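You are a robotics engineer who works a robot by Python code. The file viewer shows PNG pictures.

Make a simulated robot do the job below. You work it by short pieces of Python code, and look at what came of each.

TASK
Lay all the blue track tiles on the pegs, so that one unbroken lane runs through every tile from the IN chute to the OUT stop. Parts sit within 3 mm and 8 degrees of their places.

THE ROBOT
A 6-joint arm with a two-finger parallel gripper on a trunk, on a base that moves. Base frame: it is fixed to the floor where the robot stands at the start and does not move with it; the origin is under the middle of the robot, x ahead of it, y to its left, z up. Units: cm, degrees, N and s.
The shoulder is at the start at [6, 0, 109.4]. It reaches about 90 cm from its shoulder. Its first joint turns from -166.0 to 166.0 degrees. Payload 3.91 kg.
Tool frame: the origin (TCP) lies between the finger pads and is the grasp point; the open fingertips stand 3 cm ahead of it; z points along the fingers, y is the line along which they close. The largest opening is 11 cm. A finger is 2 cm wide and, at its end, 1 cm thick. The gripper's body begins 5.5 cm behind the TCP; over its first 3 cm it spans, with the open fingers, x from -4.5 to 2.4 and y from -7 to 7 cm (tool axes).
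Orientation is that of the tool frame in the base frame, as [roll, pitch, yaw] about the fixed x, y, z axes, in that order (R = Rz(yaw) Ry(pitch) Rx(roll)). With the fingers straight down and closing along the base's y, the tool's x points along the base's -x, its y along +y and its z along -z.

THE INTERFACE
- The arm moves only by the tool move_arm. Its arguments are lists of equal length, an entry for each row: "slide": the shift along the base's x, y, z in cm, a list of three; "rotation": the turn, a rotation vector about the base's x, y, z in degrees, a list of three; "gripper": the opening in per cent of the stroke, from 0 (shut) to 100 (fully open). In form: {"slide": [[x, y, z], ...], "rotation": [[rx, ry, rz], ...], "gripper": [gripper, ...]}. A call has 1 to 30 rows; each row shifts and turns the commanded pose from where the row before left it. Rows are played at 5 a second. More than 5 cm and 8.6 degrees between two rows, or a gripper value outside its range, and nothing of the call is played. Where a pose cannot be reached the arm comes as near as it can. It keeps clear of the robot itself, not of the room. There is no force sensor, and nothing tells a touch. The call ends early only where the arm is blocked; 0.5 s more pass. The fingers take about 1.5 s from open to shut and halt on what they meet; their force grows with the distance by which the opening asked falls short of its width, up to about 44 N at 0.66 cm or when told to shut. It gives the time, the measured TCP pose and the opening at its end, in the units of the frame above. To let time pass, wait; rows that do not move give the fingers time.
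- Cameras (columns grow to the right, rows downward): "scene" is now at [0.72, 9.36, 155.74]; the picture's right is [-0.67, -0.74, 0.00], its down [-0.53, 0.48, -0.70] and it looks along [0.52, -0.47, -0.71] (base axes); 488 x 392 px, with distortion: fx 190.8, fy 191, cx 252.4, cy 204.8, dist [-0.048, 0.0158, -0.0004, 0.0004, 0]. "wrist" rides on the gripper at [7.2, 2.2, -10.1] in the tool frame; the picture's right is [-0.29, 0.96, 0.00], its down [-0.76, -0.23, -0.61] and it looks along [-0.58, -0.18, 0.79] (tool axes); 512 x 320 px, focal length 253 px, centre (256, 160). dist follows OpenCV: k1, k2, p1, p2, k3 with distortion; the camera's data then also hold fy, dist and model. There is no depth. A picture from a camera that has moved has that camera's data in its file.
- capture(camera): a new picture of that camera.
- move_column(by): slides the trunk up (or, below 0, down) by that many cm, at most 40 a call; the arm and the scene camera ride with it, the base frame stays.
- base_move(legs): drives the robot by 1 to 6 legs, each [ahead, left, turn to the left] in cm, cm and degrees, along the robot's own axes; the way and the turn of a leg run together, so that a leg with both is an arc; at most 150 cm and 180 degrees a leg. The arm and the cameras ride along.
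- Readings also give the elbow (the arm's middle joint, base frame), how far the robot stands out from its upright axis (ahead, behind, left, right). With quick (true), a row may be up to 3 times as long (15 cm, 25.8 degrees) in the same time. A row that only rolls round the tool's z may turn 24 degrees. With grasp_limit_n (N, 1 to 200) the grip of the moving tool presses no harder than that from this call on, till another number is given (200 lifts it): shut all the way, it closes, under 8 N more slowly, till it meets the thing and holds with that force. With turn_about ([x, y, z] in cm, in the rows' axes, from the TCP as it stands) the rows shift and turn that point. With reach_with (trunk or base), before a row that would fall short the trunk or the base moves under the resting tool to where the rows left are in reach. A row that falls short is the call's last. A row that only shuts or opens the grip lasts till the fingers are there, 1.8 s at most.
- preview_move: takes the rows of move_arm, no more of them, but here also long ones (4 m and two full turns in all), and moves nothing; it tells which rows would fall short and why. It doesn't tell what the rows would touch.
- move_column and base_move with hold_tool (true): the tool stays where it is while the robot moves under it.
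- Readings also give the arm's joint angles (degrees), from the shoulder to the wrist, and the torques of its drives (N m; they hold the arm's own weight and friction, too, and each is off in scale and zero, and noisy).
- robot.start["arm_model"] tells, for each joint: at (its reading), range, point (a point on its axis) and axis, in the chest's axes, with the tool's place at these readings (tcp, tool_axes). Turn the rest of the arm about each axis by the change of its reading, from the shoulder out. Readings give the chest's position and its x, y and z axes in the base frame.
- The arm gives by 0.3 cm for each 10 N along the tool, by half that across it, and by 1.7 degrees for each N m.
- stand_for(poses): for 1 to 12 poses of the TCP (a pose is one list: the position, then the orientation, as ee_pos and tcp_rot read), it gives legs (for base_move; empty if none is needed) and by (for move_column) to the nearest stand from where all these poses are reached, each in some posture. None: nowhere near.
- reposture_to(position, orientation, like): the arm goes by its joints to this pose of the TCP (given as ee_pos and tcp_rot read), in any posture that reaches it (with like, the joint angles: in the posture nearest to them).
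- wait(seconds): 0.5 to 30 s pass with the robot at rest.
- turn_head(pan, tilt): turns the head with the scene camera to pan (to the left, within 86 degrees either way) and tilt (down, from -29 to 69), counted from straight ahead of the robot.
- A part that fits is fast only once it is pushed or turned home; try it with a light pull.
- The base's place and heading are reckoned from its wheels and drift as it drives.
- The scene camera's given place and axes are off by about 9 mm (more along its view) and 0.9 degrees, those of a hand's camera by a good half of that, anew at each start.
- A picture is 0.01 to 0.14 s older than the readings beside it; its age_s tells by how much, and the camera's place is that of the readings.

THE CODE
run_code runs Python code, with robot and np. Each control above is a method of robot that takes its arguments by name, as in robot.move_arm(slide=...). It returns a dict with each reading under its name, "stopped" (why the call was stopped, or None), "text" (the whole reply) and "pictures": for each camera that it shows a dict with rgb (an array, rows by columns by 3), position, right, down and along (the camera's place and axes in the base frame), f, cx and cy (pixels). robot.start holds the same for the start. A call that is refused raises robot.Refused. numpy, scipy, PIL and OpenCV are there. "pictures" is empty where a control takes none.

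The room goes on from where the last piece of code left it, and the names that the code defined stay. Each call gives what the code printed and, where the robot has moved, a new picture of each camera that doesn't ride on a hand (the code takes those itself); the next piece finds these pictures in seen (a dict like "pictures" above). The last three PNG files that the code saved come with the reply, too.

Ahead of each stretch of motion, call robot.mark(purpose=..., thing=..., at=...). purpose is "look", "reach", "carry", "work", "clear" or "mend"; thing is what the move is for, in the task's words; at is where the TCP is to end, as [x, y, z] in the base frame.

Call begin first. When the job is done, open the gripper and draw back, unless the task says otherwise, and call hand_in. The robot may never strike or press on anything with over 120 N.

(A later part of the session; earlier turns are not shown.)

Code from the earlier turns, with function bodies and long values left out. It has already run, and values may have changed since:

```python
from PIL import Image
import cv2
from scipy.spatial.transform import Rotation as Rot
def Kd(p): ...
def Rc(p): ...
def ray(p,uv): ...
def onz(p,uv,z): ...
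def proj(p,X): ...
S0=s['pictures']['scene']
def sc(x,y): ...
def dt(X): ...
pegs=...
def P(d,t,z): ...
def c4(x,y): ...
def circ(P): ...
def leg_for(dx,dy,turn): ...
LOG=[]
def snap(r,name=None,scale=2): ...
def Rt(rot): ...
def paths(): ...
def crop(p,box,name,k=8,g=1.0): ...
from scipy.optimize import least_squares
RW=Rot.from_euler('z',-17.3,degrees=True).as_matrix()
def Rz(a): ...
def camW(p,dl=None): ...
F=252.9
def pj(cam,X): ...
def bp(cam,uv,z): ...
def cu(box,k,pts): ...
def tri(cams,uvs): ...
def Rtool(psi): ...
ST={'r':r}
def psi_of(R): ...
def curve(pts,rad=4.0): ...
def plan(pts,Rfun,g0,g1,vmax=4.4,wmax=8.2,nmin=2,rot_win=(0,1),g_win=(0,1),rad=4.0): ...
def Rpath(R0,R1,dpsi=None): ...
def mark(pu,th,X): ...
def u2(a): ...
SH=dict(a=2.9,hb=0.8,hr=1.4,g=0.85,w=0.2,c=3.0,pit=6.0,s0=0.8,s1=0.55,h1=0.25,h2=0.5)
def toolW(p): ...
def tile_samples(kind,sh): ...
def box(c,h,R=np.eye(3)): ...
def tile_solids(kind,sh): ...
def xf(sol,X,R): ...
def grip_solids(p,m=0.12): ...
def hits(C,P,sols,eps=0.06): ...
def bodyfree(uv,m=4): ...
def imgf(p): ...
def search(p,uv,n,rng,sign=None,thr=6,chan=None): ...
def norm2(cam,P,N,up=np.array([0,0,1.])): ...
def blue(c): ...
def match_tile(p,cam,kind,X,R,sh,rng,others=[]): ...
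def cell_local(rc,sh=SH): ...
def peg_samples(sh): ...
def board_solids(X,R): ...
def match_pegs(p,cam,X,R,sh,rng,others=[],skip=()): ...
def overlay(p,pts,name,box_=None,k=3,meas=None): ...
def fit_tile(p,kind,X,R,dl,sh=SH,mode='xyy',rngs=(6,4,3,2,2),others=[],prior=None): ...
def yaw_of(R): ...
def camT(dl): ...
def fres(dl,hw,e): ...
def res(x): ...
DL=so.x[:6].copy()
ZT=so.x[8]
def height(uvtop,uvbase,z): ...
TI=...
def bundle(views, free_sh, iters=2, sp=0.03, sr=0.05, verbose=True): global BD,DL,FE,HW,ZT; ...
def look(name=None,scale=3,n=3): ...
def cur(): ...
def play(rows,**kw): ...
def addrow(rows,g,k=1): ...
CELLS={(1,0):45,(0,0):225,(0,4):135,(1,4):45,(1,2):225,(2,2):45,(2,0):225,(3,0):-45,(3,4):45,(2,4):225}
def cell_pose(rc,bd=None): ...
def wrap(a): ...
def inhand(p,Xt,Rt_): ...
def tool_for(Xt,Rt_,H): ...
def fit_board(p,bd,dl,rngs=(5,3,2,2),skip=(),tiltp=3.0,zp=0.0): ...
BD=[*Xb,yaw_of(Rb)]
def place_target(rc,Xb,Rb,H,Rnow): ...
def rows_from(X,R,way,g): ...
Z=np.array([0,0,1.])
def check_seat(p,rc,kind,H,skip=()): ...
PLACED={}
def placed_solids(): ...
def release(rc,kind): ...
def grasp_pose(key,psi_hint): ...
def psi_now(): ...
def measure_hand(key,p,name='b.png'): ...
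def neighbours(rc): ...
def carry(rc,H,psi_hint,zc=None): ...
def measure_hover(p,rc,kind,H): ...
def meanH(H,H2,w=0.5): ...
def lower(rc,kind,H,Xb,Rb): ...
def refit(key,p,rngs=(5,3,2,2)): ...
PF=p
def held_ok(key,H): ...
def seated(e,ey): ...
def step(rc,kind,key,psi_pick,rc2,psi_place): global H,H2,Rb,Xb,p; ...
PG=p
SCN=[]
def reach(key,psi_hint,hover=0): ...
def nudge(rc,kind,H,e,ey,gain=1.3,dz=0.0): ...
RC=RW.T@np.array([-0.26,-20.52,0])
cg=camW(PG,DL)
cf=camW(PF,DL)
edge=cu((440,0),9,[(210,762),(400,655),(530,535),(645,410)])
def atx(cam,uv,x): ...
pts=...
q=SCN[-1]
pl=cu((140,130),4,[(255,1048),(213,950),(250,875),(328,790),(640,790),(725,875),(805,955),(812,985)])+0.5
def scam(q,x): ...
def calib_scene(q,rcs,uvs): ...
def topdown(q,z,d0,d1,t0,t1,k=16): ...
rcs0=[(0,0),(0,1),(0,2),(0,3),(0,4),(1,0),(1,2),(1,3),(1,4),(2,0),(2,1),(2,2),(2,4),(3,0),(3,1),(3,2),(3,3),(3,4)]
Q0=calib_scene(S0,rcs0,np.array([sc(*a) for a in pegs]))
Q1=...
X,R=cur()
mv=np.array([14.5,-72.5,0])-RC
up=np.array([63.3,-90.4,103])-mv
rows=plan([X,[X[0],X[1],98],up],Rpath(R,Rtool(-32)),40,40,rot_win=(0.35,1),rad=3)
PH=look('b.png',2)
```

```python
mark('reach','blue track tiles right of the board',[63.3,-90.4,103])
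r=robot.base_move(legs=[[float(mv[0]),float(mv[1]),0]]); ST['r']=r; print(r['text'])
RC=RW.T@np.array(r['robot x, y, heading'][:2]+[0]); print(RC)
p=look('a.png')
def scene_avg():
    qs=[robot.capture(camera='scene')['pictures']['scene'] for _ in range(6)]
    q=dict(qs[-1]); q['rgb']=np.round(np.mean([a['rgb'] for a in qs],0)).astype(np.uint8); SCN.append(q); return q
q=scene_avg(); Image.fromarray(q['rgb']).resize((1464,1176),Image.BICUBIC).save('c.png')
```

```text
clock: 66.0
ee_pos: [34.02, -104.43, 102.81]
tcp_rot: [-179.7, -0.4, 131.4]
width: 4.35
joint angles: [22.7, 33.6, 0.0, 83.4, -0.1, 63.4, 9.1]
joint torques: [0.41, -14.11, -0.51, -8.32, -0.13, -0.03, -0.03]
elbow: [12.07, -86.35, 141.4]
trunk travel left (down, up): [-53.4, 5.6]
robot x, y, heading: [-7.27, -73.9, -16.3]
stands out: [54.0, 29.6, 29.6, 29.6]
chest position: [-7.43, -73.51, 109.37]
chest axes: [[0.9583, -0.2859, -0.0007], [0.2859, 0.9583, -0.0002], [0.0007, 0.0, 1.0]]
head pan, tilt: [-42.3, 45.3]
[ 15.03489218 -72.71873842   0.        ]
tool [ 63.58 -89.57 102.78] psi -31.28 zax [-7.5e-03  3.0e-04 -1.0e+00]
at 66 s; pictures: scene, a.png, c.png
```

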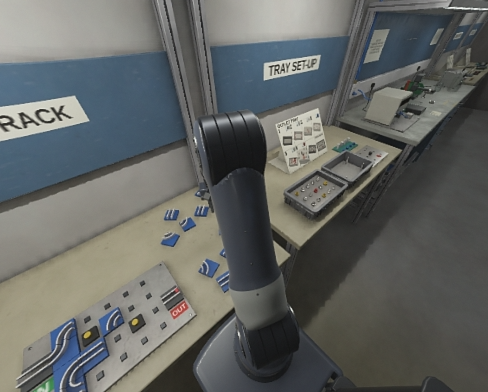

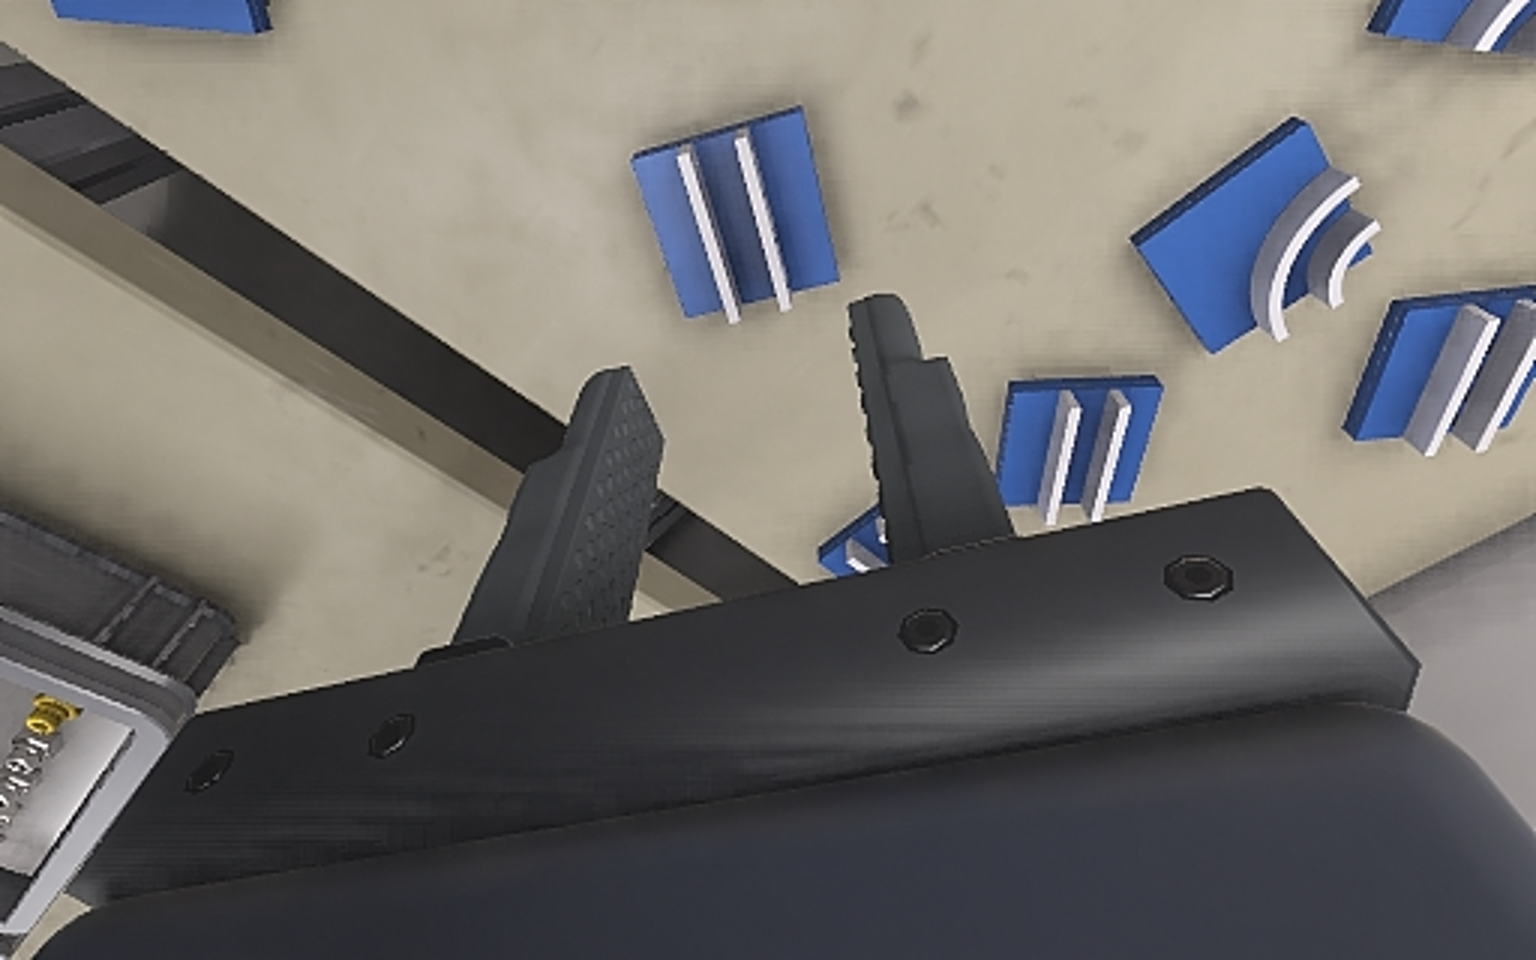

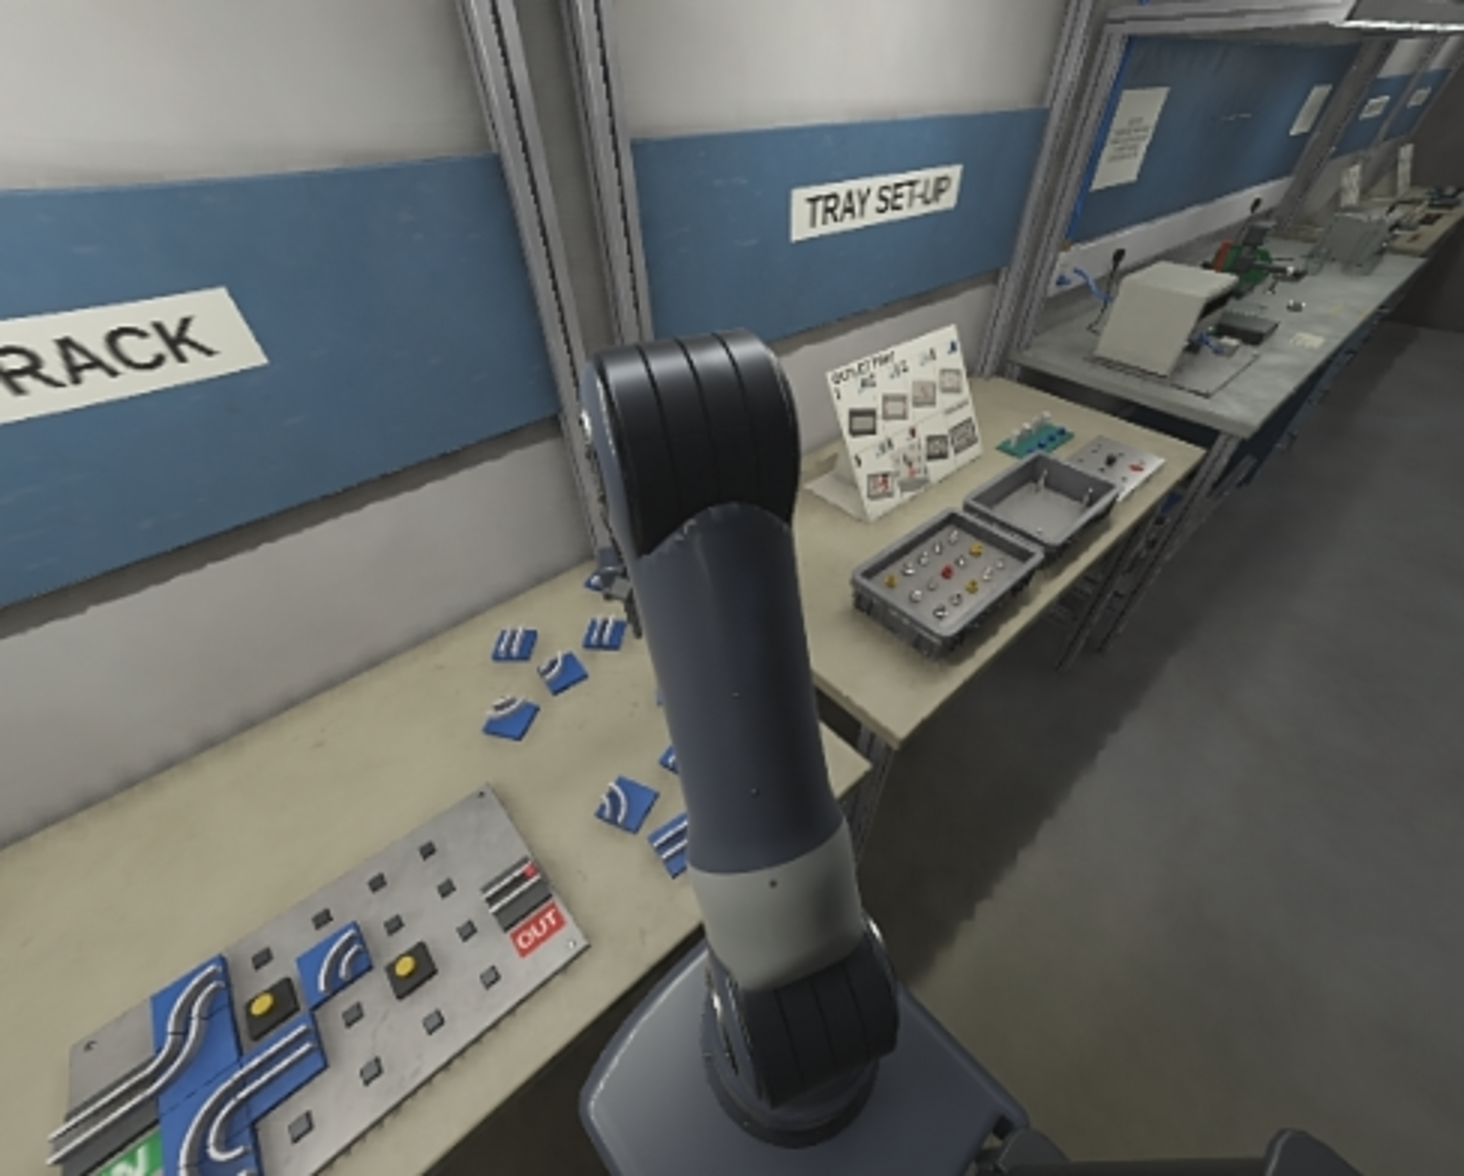

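```python
PI=p
XS=np.array([-0.03,-0.72,-0.06,-0.15,-0.11,-0.98])
Q2=scam(q,XS)
rcs=[(0,1),(0,2),(0,3),(0,4),(1,3),(1,4),(2,2),(2,4),(3,1),(3,2),(3,3),(3,4)]
uvs=cu((0,0),3,[(262,957),(321,918),(376,882),(427,850),(393,923),(446,887),(352,1014),(466,930),(301,1127),(370,1070),(433,1021),(490,976)])
def pegs_px(bd): return proj(Q2,np.array([RW@(np.array([bd[0],bd[1],BD[2]+.3])+Rz(bd[2])@cell_local(rc)) for rc in rcs]))
so=least_squares(lambda x:(pegs_px(x)-uvs).ravel(),[BD[0],BD[1],BD[3]]); print('old',np.round(BD,2),'new',so.x.round(2),np.abs(so.fun).max())
BD_old=list(BD); BD=[so.x[0],so.x[1],BD[2],so.x[2]]
def remap(x,y,a):
    v=Rz(BD[3]-BD_old[3])@np.array([x-BD_old[0],y-BD_old[1],0]); return [BD[0]+v[0],BD[1]+v[1],a+BD[3]-BD_old[3]]
init={'G':('C',52.3,-74.2,70-45),'H':('S',52.8,-84.5,-72),'I':('S',44.0,-76.3,-92),'J':('C',40.4,-85.3,47-45),'K':('S',44.5,-95.3,38),'L':('S',63.3,-90.4,-32),'M':('C',74.8,-68.7,-8-45),'N':('C',77.8,-78.8,42-45),'O':('S',80,-88,-42),'P':('S',79.7,-96.5,-3),'Q':('S',87.8,-75.8,-42),'U':('C',91.5,-95.3,160-45)}
for k,v in init.items(): TI[k]=[v[0]]+remap(*v[1:])
def search_fit(key,p,rad=0.8,da=6,others=[]):
    v=TI[key]; best=None
    for dx in (0,-rad,rad):
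        for dy in (0,-rad,rad):
            for a in ((0,-da,da) if dx==0 or dy==0 else (0,)):
                o=fit_tile(p,v[0],[v[1]+dx,v[2]+dy,ZT],Rz(v[3]+a),DL,rngs=(5,3,2),others=others)
                if o[2]['n']>=12 and (best is None or o[2]['n']*(1-o[2]['rms'])>best[2]['n']*(1-best[2]['rms'])): best=o
    if best is None: print(key,'not seen'); return None
    print(key,best[0].round(2),round(yaw_of(best[1]),1),'was',np.round(v[1:],1),best[2]['n'],round(best[2]['rms'],2)); return best
al=[];me=[]; FITS={}
for k in 'LNOQMPH':
    b=search_fit(k,PI)
    if b: al.append(b[2]['uv']); me.append(b[2]['m']); FITS[k]=b
overlay(PI,np.vstack(al),'a.png',None,3,np.vstack(me))
```

```text
old [ 54.81 -40.66  87.07  -0.85] new [ 54.69 -40.87  -0.69] 0.541852827713285
L [ 63.72 -90.91  86.88] -33.5 was [ 63.3 -90.6 -31.8] 127 0.15
N [ 77.91 -79.4   86.88] -4.4 was [ 77.8 -78.9  -2.8] 130 0.12
O [ 80.48 -88.71  86.88] -45.3 was [ 80.  -88.1 -41.8] 150 0.11
Q [ 88.44 -76.49  86.88] -41.0 was [ 87.8 -75.9 -41.8] 155 0.12
M [ 75.26 -69.49  86.88] -55.3 was [ 74.8 -68.8 -52.8] 16 0.11
P [ 80.   -95.64  86.88] -1.6 was [ 79.7 -96.6  -2.8] 12 0.12
H not seen
at 66 s; pictures: a.png
```

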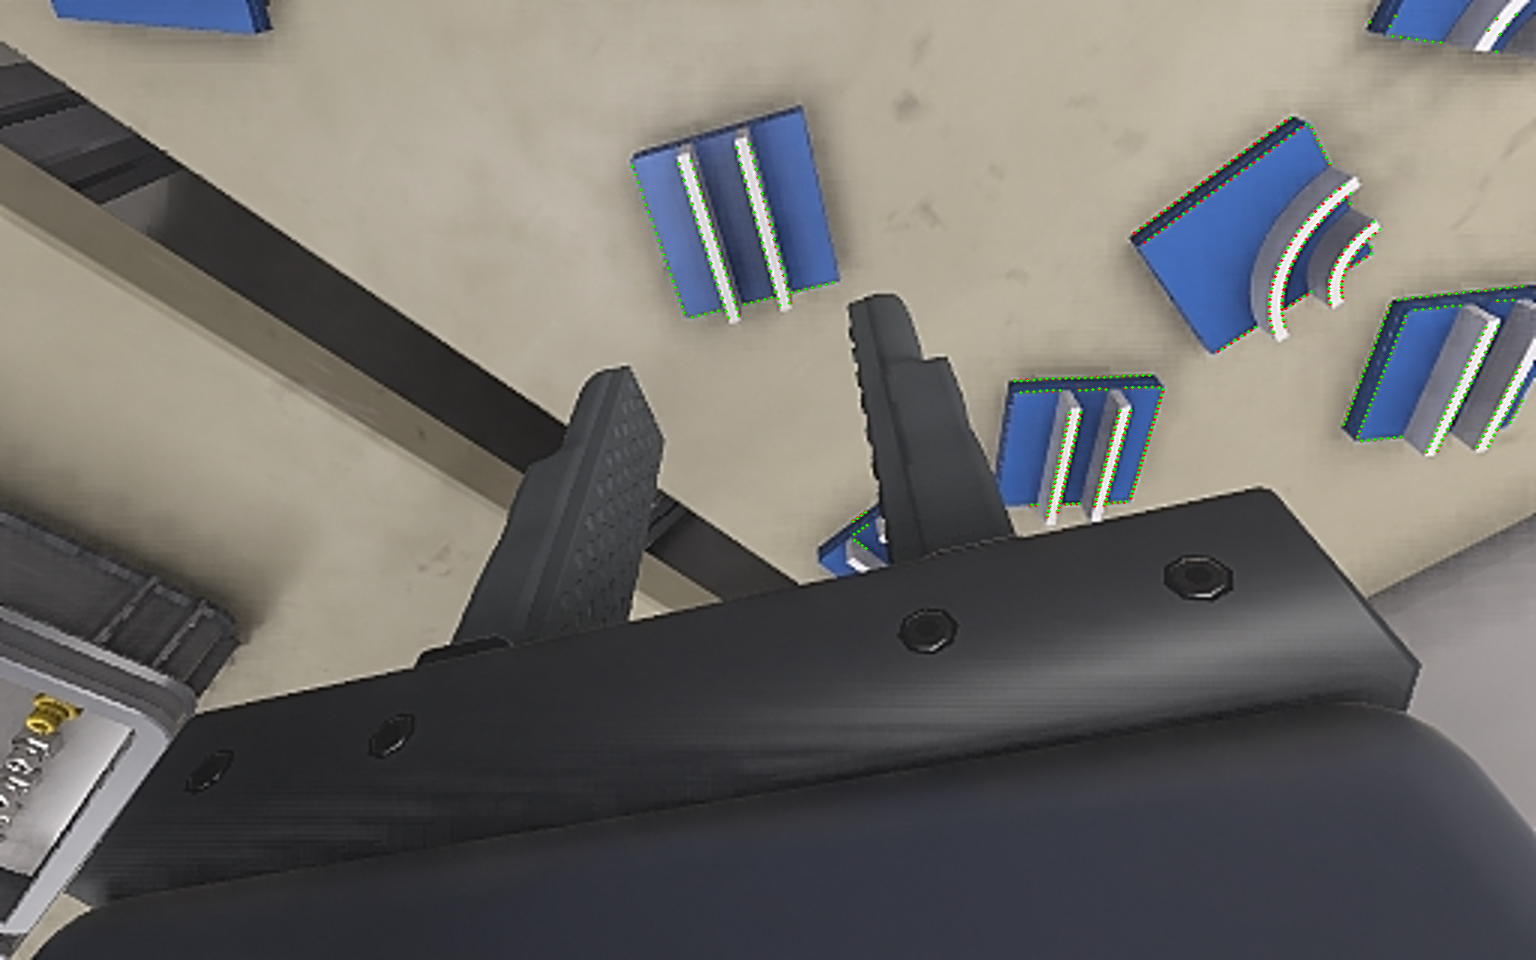

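```python
for k in 'LNOQ':
    b=FITS[k]; TI[k][1:]=[b[0][0],b[0][1],yaw_of(b[1])]
    o=fit_tile(PI,TI[k][0],b[0],b[1],DL,mode='xyzy',rngs=(2,2)); print(k,o[0].round(2))
for k in 'GHIJKMPU': TI[k][1]+=0.35; TI[k][2]-=0.5
TM={}   # offsets of laid tiles in board axes: list of (dx,dy,dyaw,weight)
def tile_local(q):
    o=np.zeros(3)
    if TM.get(q): a=np.array(TM[q]); o=(a[:,:3]*a[:,3:]).sum(0)/a[:,3].sum()
    return cell_local(q)+[o[0],o[1],SH['hb']],Rz((CELLS[q]-45 if q in CELLS else 90)+o[2])
def solids_of(Xb,Rb,but=None):
    o=[]
    for q,kd in PLACED.items():
        if q!=but: Xl,Rl=tile_local(q); o+=xf(tile_solids(kd,SH),Xb+Rb@Xl,Rb@Rl)
    return o
def fit_board2(p,hand_sol,skip=(),rngs=(6,3,2,1.5),update=True,verbose=True):
    cam=camW(p,DL); PP=peg_samples(SH)[0]; X0=np.array(BD[:3]); R0=Rz(BD[3]); piv=toolW(p)[0].copy(); piv[2]=X0[2]
    def pose(x):
        dR=Rot.from_rotvec(np.radians(x[3:])).as_matrix(); return piv+dR@(X0-piv)+x[:3],dR@R0
    x=np.zeros(6)
    for it,rng in enumerate(rngs):
        Xb,Rb=pose(x); idx,m,n=match_pegs(p,cam,Xb,Rb,SH,rng,hand_sol+solids_of(Xb,Rb),tuple(PLACED)+tuple(skip))
        Ps=[PP[idx]];ms=[m];ns=[n];ws=[np.ones(len(idx))]; npeg=len(idx)
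        if it>0 or npeg<20:
            for q,kd in PLACED.items():
                Xl,Rl=tile_local(q)
                if not bodyfree(pj(cam,Xb+Rb@Xl),-60)[0]: continue
                i2,m2,n2=match_tile(p,cam,kd,Xb+Rb@Xl,Rb@Rl,SH,min(rng,3 if npeg<20 else 2),hand_sol+board_solids(Xb,Rb)+solids_of(Xb,Rb,q))
                Ps.append(tile_samples(kd,SH)[0][i2]@Rl.T+Xl); ms.append(m2); ns.append(n2); ws.append(np.full(len(i2),0.4 if TM.get(q) else 0.15))
        Pa,ma,na,wa=np.vstack(Ps),np.vstack(ms),np.vstack(ns),np.concatenate(ws)
        def res(x):
            Xb,Rb=pose(x); return np.r_[((pj(cam,Pa@Rb.T+Xb)-ma)*na).sum(1)*wa,x[3:5]*3,x[:3]*0.5,x[5]*0.5]
        so=least_squares(res,x,loss='soft_l1',f_scale=0.15); x=so.x
    Xb,Rb=pose(x); sd=0.3*np.sqrt(np.diag(np.linalg.inv(so.jac.T@so.jac))); e=so.fun[:len(wa)]/wa
    if verbose: print('board',x.round(2),'sd',sd.round(2),'pegs',npeg,'all',len(wa),'rms %.2f'%np.sqrt(np.mean(e**2)))
    if update and npeg>=30:
        for q,kd in PLACED.items():
            Xl,Rl=tile_local(q)
            if not bodyfree(pj(cam,Xb+Rb@Xl),-20)[0]: continue
            X2,R2,i2=fit_tile(p,kd,Xb+Rb@Xl,Rb@Rl,DL,mode='xyy',rngs=(2.5,2),others=hand_sol+board_solids(Xb,Rb)+solids_of(Xb,Rb,q),prior=[1,1,.2])
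            if i2['n']>=50 and i2['rms']<0.3:
                o=Rb.T@(X2-Xb)-cell_local(q); oy=(yaw_of(Rb.T@R2)+45)%90-45
                TM.setdefault(q,[]).append([o[0],o[1],oy,i2['n']/100])
                if verbose: print('  laid',q,o[:2].round(2),'yaw %.1f'%oy,i2['n'])
    return Xb,Rb,dict(x=x,sd=sd,n=len(wa),npeg=npeg,m=ma,uv=pj(cam,Pa@Rb.T+Xb))
# map the laid tiles from the last picture at the left stand
BD_new=list(BD); BD=BD_old; fit_board2(PH,[]); BD=BD_new
def measure_hover(p,rc,kind,H):
    X,R=toolW(p)
    Xc,Rc_,inf=fit_tile(p,kind,X+R@H[0],R@H[1],DL,mode='all',rngs=(3,2,1.5,1.5),prior=[0,0,3,1,1,0])
    H2=inhand(p,Xc,Rc_)
    print('in hand now',H2[0].round(2),'change',(H2[0]-H[0]).round(2),Rot.from_matrix(H2[1]@H[1].T).as_rotvec(degrees=True).round(2),inf['n'],round(inf['rms'],2))
    Xb,Rb,ib=fit_board2(p,xf(tile_solids(kind,SH),Xc,Rc_))
    overlay(p,np.vstack([inf['uv'],ib['uv']]),'a.png',None,3,np.vstack([inf['m'],ib['m']]))
    Xg,Rg=place_target(rc,Xb,Rb,H2,R); print('corr',(Xg-X).round(2),Rot.from_matrix(Rg@R.T).as_rotvec(degrees=True).round(2))
    return H2,Xb,Rb
def check_seat(p,rc,kind,H):
    X,R=toolW(p)
    Xc,Rc_,inf=fit_tile(p,kind,X+R@H[0],R@H[1],DL,mode='xyzy',rngs=(3,2,1.5),prior=[0,0,4,0])
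    Xb,Rb,ib=fit_board2(p,xf(tile_solids(kind,SH),Xc,Rc_),skip=(rc,),rngs=(4,2,1.5),update=False)
    e=Rb.T@(Xc-Xb)-cell_local(rc)-[0,0,SH['hb']]; ey=(yaw_of(Rb.T@Rc_)+45)%90-45
    print('tile in hand',inhand(p,Xc,Rc_)[0].round(2),inf['n'],round(inf['rms'],2),'| seat err',e.round(2),'yaw %.2f'%ey)
    overlay(p,np.vstack([inf['uv'],ib['uv']]),'a.png',None,3,np.vstack([inf['m'],ib['m']]))
    return e,ey
def grasp_pose(key,psi_hint):
    v=TI[key]; c=np.array([v[1],v[2],ZT+3.38])
    if v[0]=='C': ph=v[3]+45; c=c+u2(ph)*1.41; ps=ph+90
    else: ps=v[3]
    return c,psi_hint+((ps-psi_hint+90)%180-90)
X,R=cur(); G,ps=grasp_pose('L',-32); mark('reach','blue track tile',G)
rows=plan([X,G+Z*6,G],Rpath(R,Rtool(ps)),40,40,vmax=3.6,rot_win=(0,0.6)); addrow(rows,40); addrow(rows,0)
play(rows); p=look(); H=measure_hand('L',p)
if held_ok('L',H):
    p=carry((0,1),H,-91,zc=97.5)
    H2,Xb,Rb=measure_hover(p,(0,1),'S',H)
```

```text
L [ 63.68 -90.86  87.02]
N [ 77.95 -79.4   86.83]
O [ 80.51 -88.71  86.84]
Q [ 88.49 -76.47  86.83]
board [-0.05  0.1   0.09 -0.    0.03 -0.07] sd [0.01 0.01 0.02 0.07 0.07 0.03] pegs 97 all 522 rms 0.24
  laid (1, 0) [-0.06  0.01] yaw 0.5 71
  laid (0, 0) [ 0.03 -0.03] yaw -0.0 138
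  laid (2, 1) [ 0.02 -0.03] yaw -0.1 121
  laid (1, 2) [0.   0.04] yaw 0.1 94
n 8 t 68.9 ee [ 63.65 -90.83  90.45] w 2.22 q [24.2, 46.9, 0.0, 87.2, 0.0, 45.8, 9.8] tq [-0.11, -15.31, -0.43, -5.22, 0.09, 0.42, -0.1]
tool [ 63.57 -90.76  90.33] psi -33.32 zax [ 7.0e-04 -1.5e-03 -1.0e+00]
tile at [ 63.68 -90.82  86.93] moved [-0.03  0.09  0.04] dyaw 0.3 in hand [-0.13  0.01  3.41] 117 0.16
n 17 t 73.0 ee [ 63.64 -35.01  94.36] w 2.22 q [-40.3, 54.8, 0.0, 62.0, -0.2, 63.2, 132.1] tq [-0.05, -19.36, -0.6, -9.37, -0.02, 0.13, -0.05]
tool [ 63.58 -35.11  94.38] psi -91.11 zax [ 0.0016 -0.006  -1.    ]
in hand now [-0.15  0.01  3.39] change [-0.02 -0.01 -0.01] [0.21 0.05 0.1 ] 92 0.33
board [-0.01 -0.17  0.07 -0.07  0.07 -0.05] sd [0.01 0.01 0.02 0.07 0.08 0.04] pegs 36 all 529 rms 0.37
  laid (2, 0) [-0.06 -0.02] yaw 0.0 95
  laid (1, 0) [-0.06  0.02] yaw 0.4 87
  laid (0, 0) [ 0.04 -0.04] yaw -0.4 77
  laid (2, 1) [ 0.03 -0.05] yaw -0.0 158
corr [ 0.16  0.12 -2.87] [0.14 0.01 0.33]
at 73 s; pictures: scene, b.png, a.png
```

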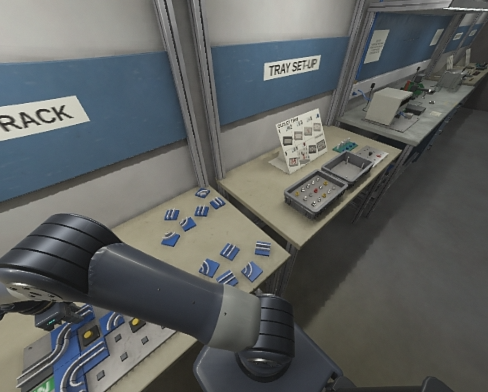

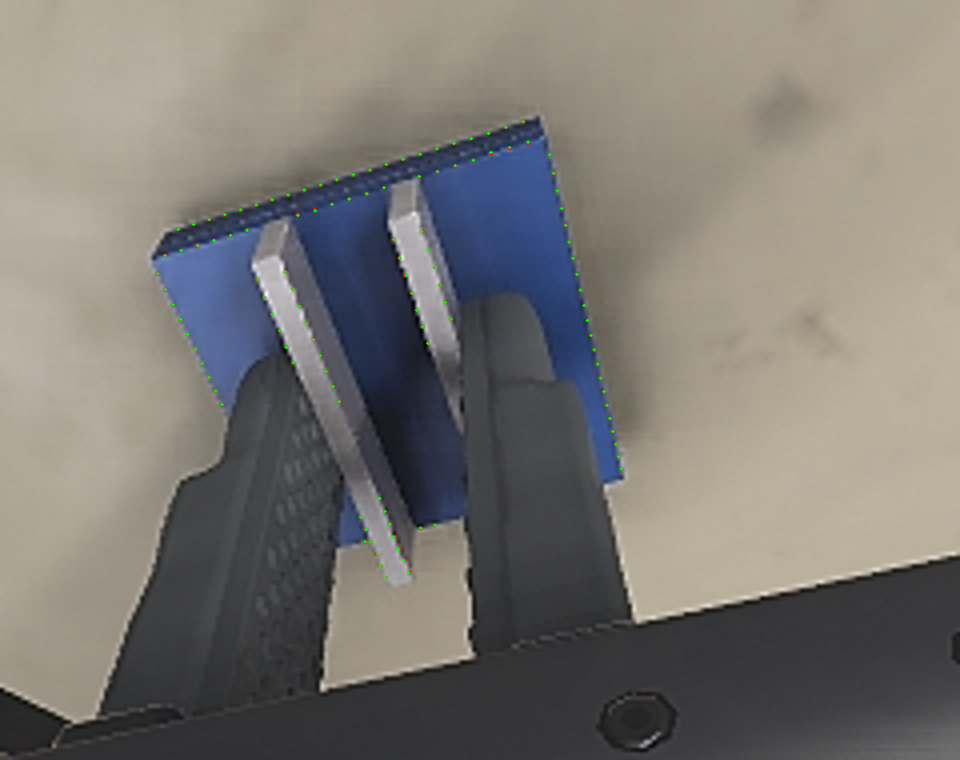

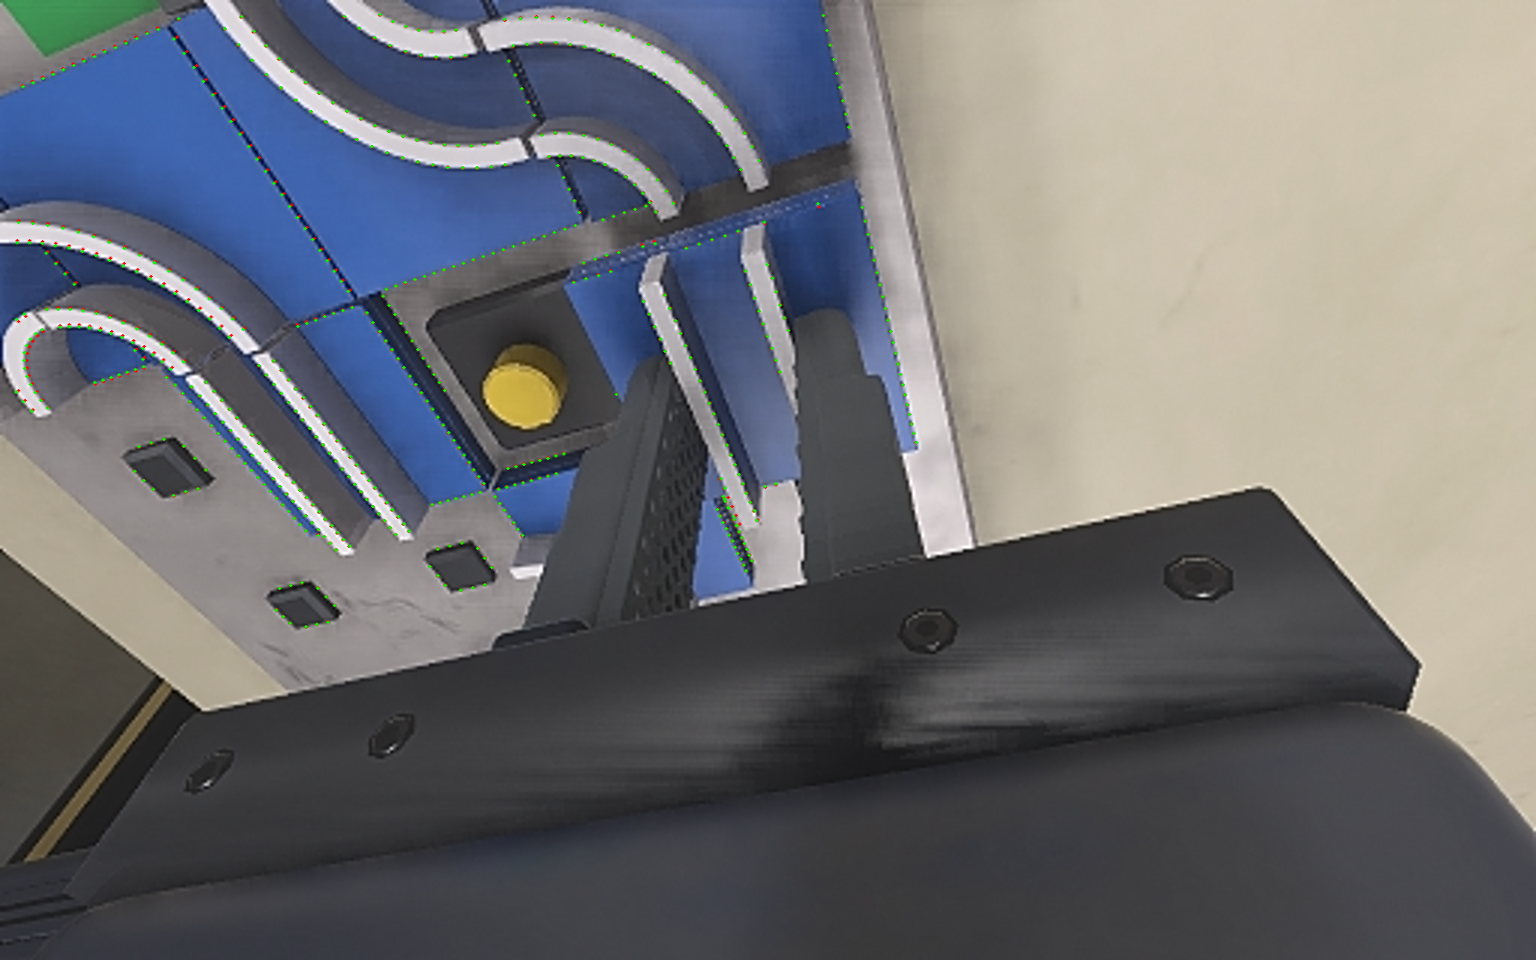

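```python
BD=[Xb[0],Xb[1],Xb[2]-0.03,yaw_of(Rb)]; print(np.round(BD,2))
def lower(rc,kind,H,Xb,Rb):
    X,R=cur(); Xg,Rg=place_target(rc,Xb,Rb,H,R); b=Rb@neighbours(rc)
    mark('carry','blue track tile',Xg)
    h0=(X-Xg)[2]
    rows=rows_from(X,R,[(Xg+Z*h+b*k,Rg) for h,k in ((min(h0-0.15,2.6),.10),(1.6,.10),(0.85,.08),(0.5,.0),(0.2,0),(-0.08,0))],0)
    play(rows); p=look(); return check_seat(p,rc,kind,H)
e,ey=lower((0,1),'S',meanH(H,H2,0.4),Xb,Rb)
q=scene_avg(); Q3=scam(q,XS)
Image.fromarray(np.hstack([topdown(Q3,ZT,32,104,-108,-62,16),topdown(Q3,ZT+1.4,32,104,-108,-62,16)])).save('b.png')
crop(q,(155,165,255,255),'c.png',12,0.8)
```

```text
[ 54.67 -41.03  87.13  -0.73]
n 6 t 74.3 ee [ 63.89 -34.99  91.61] w 2.22 q [-40.0, 57.8, 0.0, 61.8, 0.3, 60.7, 131.2] tq [1.85, -16.84, -0.67, -7.6, -0.47, -0.64, -0.14]
tool [ 63.82 -34.81  91.54] psi -90.60 zax [-0.0073 -0.0011 -1.    ]
board [ 0.02  0.23 -0.01 -0.07  0.09  0.07] sd [0.01 0.01 0.02 0.07 0.07 0.04] pegs 28 all 406 rms 0.15
tile in hand [-0.14  0.01  3.41] 100 0.15 | seat err [ 0.03 -0.04  0.04] yaw 0.24
at 74 s; pictures: scene, a.png, b.png, c.png
```

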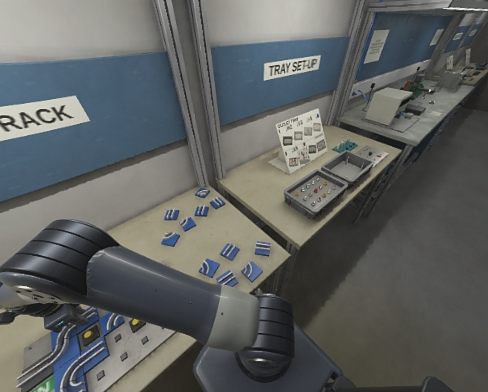

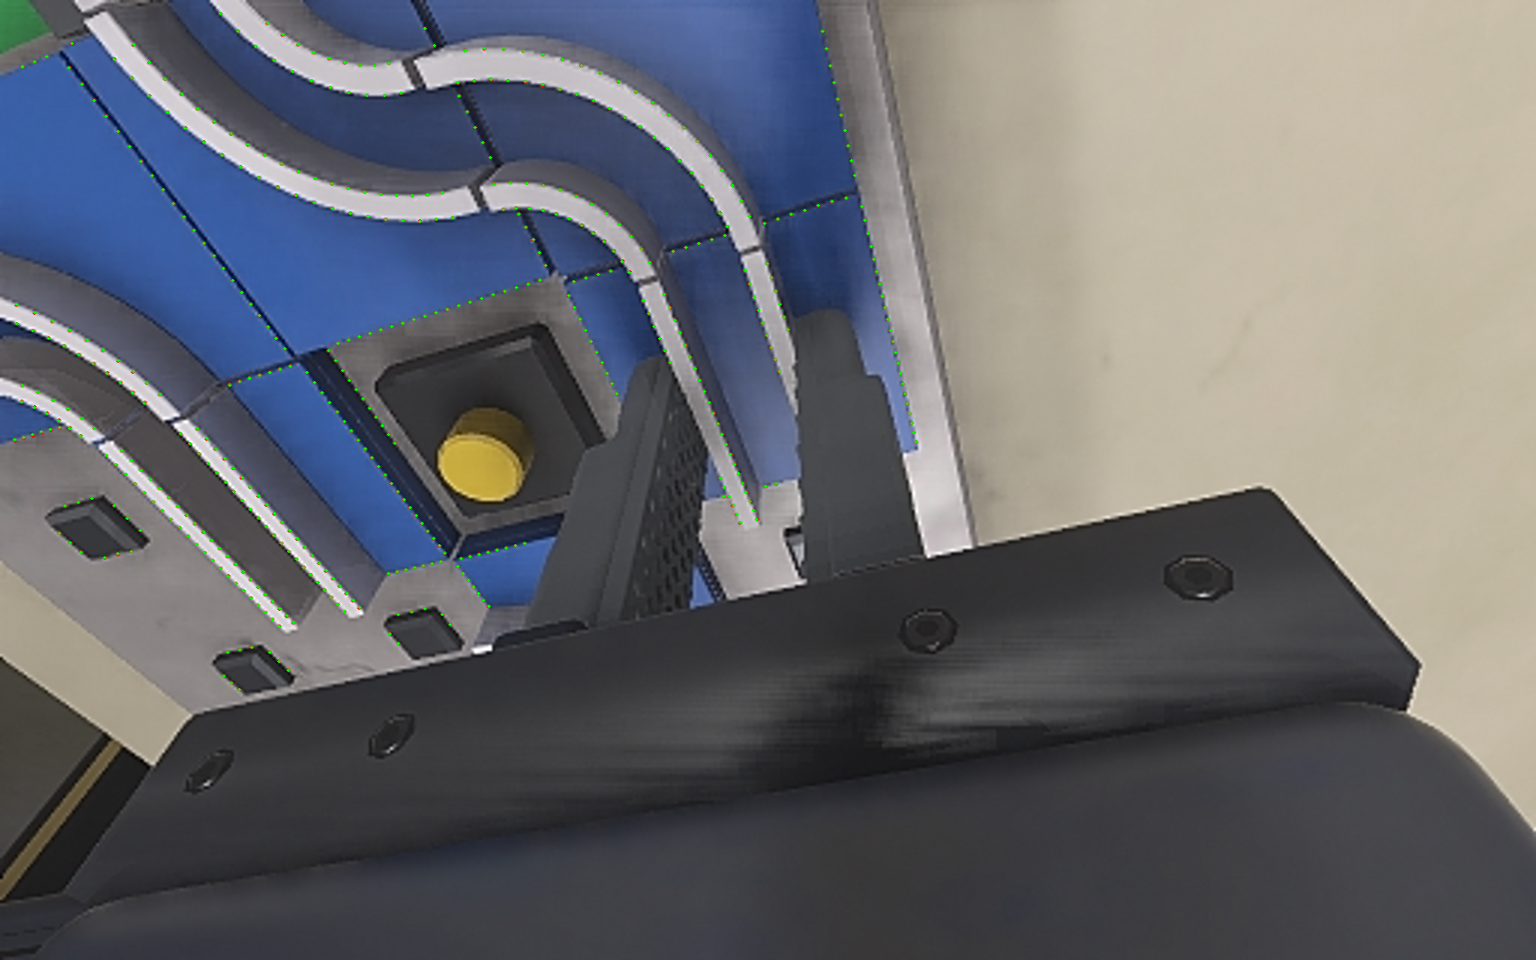

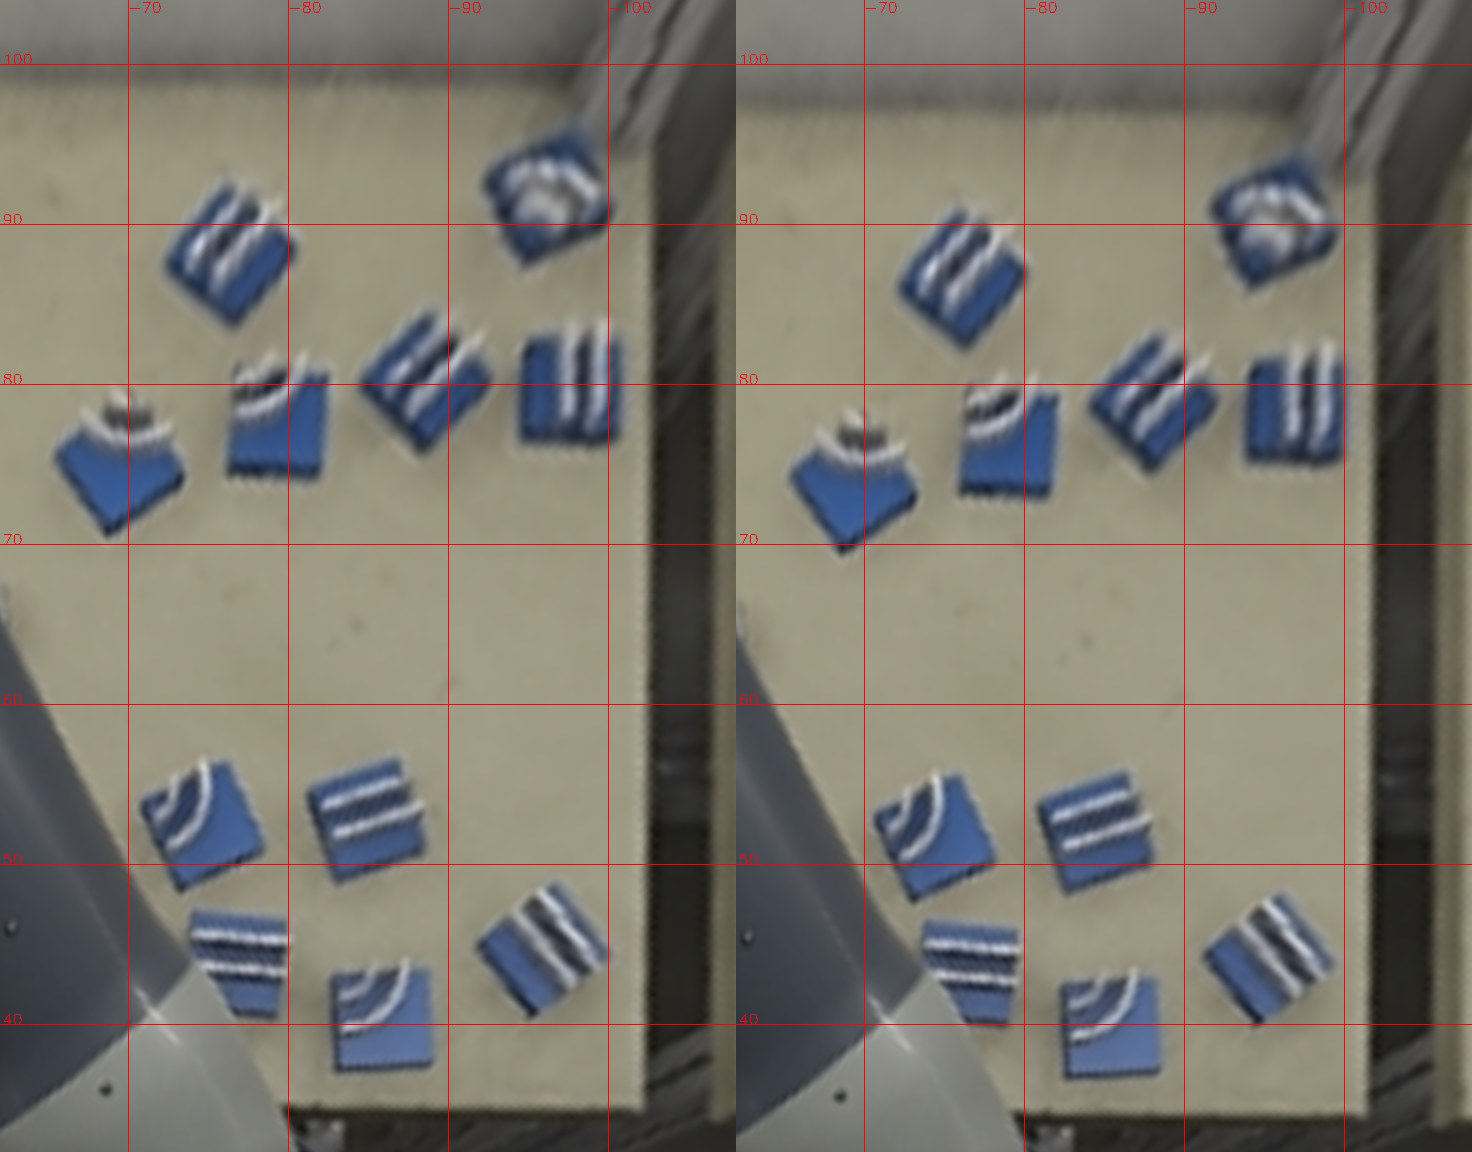

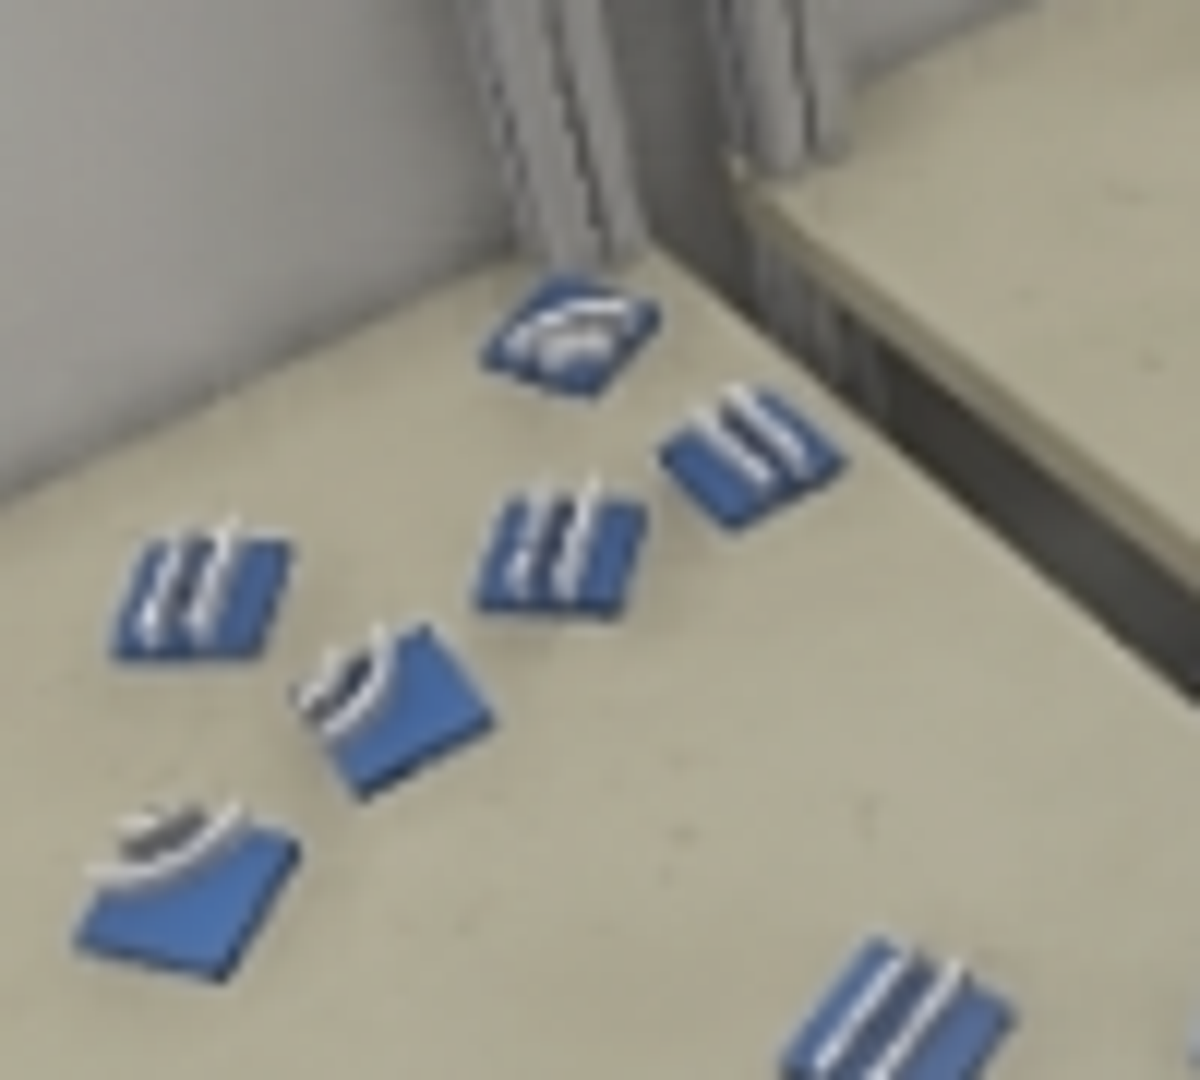

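```python
for k,v in {'G':(52.45,-74.8,69-45),'H':(52.85,-85.05,-71),'I':(44.0,-76.75,-95.5),'J':(40.5,-85.95,48-45),'K':(44.8,-96.1,36),'M':(75.1,-69.5,-55),'P':(80.1,-97.6,1),'U':(91.9,-96.4,160.5-45)}.items(): TI[k][1:]=list(v)
ZC=97.5
def go_next(rc,kind,key,psi_pick,rc2,psi_place):
    global H,H2,Xb,Rb,p
    release(rc,kind)
    p=reach(key,psi_pick)
    if p is None: return
    H=measure_hand(key,p)
    if held_ok(key,H):
        p=carry(rc2,H,psi_place)
        if p is None: return
        H2,Xb,Rb=measure_hover(p,rc2,TI[key][0],H)
def step(rc,kind,*a):
    global e,ey
    e,ey=lower(rc,kind,meanH(H,H2,0.4),Xb,Rb)
    Image.open('a.png').resize((1024,640)).save('c.png')
    if seated(e,ey): go_next(rc,kind,*a)
go_next((0,1),'S','O',-45,(0,2),-91)
```

```text
n 1 t 75.1 ee [ 64.06 -35.01  91.36] w 4.43 q [-39.9, 58.0, 0.0, 61.7, 0.2, 60.5, 131.1] tq [0.54, -19.03, -0.37, -8.66, -0.01, 0.07, -0.1]
n 20 t 80.7 ee [ 80.7  -89.18  90.13] w 2.25 q [16.7, 67.1, 0.0, 45.3, 0.6, 67.8, 29.3] tq [0.54, -21.86, -0.54, -9.17, -0.05, 0.07, -0.08]
tool [ 80.84 -89.16  90.12] psi -45.47 zax [-0.0022  0.0087 -1.    ]
tile at [ 80.48 -88.75  86.97] moved [-0.   -0.05  0.09] dyaw 0.0 in hand [0.52 0.01 3.16] 124 0.16
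n 16 t 84.9 ee [ 63.52 -41.69  94.22] w 2.25 q [-34.8, 49.5, 0.0, 73.0, 0.0, 57.3, 126.3] tq [0.77, -18.07, -0.61, -8.17, 0.07, 0.08, -0.14]
tool [ 63.68 -41.54  94.1 ] psi -90.78 zax [ 2.e-03  5.e-04 -1.e+00]
in hand now [0.51 0.   3.16] change [-0.01 -0.01  0.  ] [0.2  0.25 0.11] 92 0.18
board [ 0.15  0.2   0.02 -0.02  0.03  0.08] sd [0.02 0.01 0.03 0.07 0.07 0.05] pegs 36 all 349 rms 0.15
  laid (2, 1) [ 0.02 -0.04] yaw -0.0 120
  laid (1, 2) [-0.    0.04] yaw 0.2 123
  laid (0, 1) [ 0.   -0.02] yaw 0.2 68
corr [ 0.11  0.08 -2.82] [ 0.14 -0.31  0.  ]
at 85 s; pictures: scene, b.png, a.png
```

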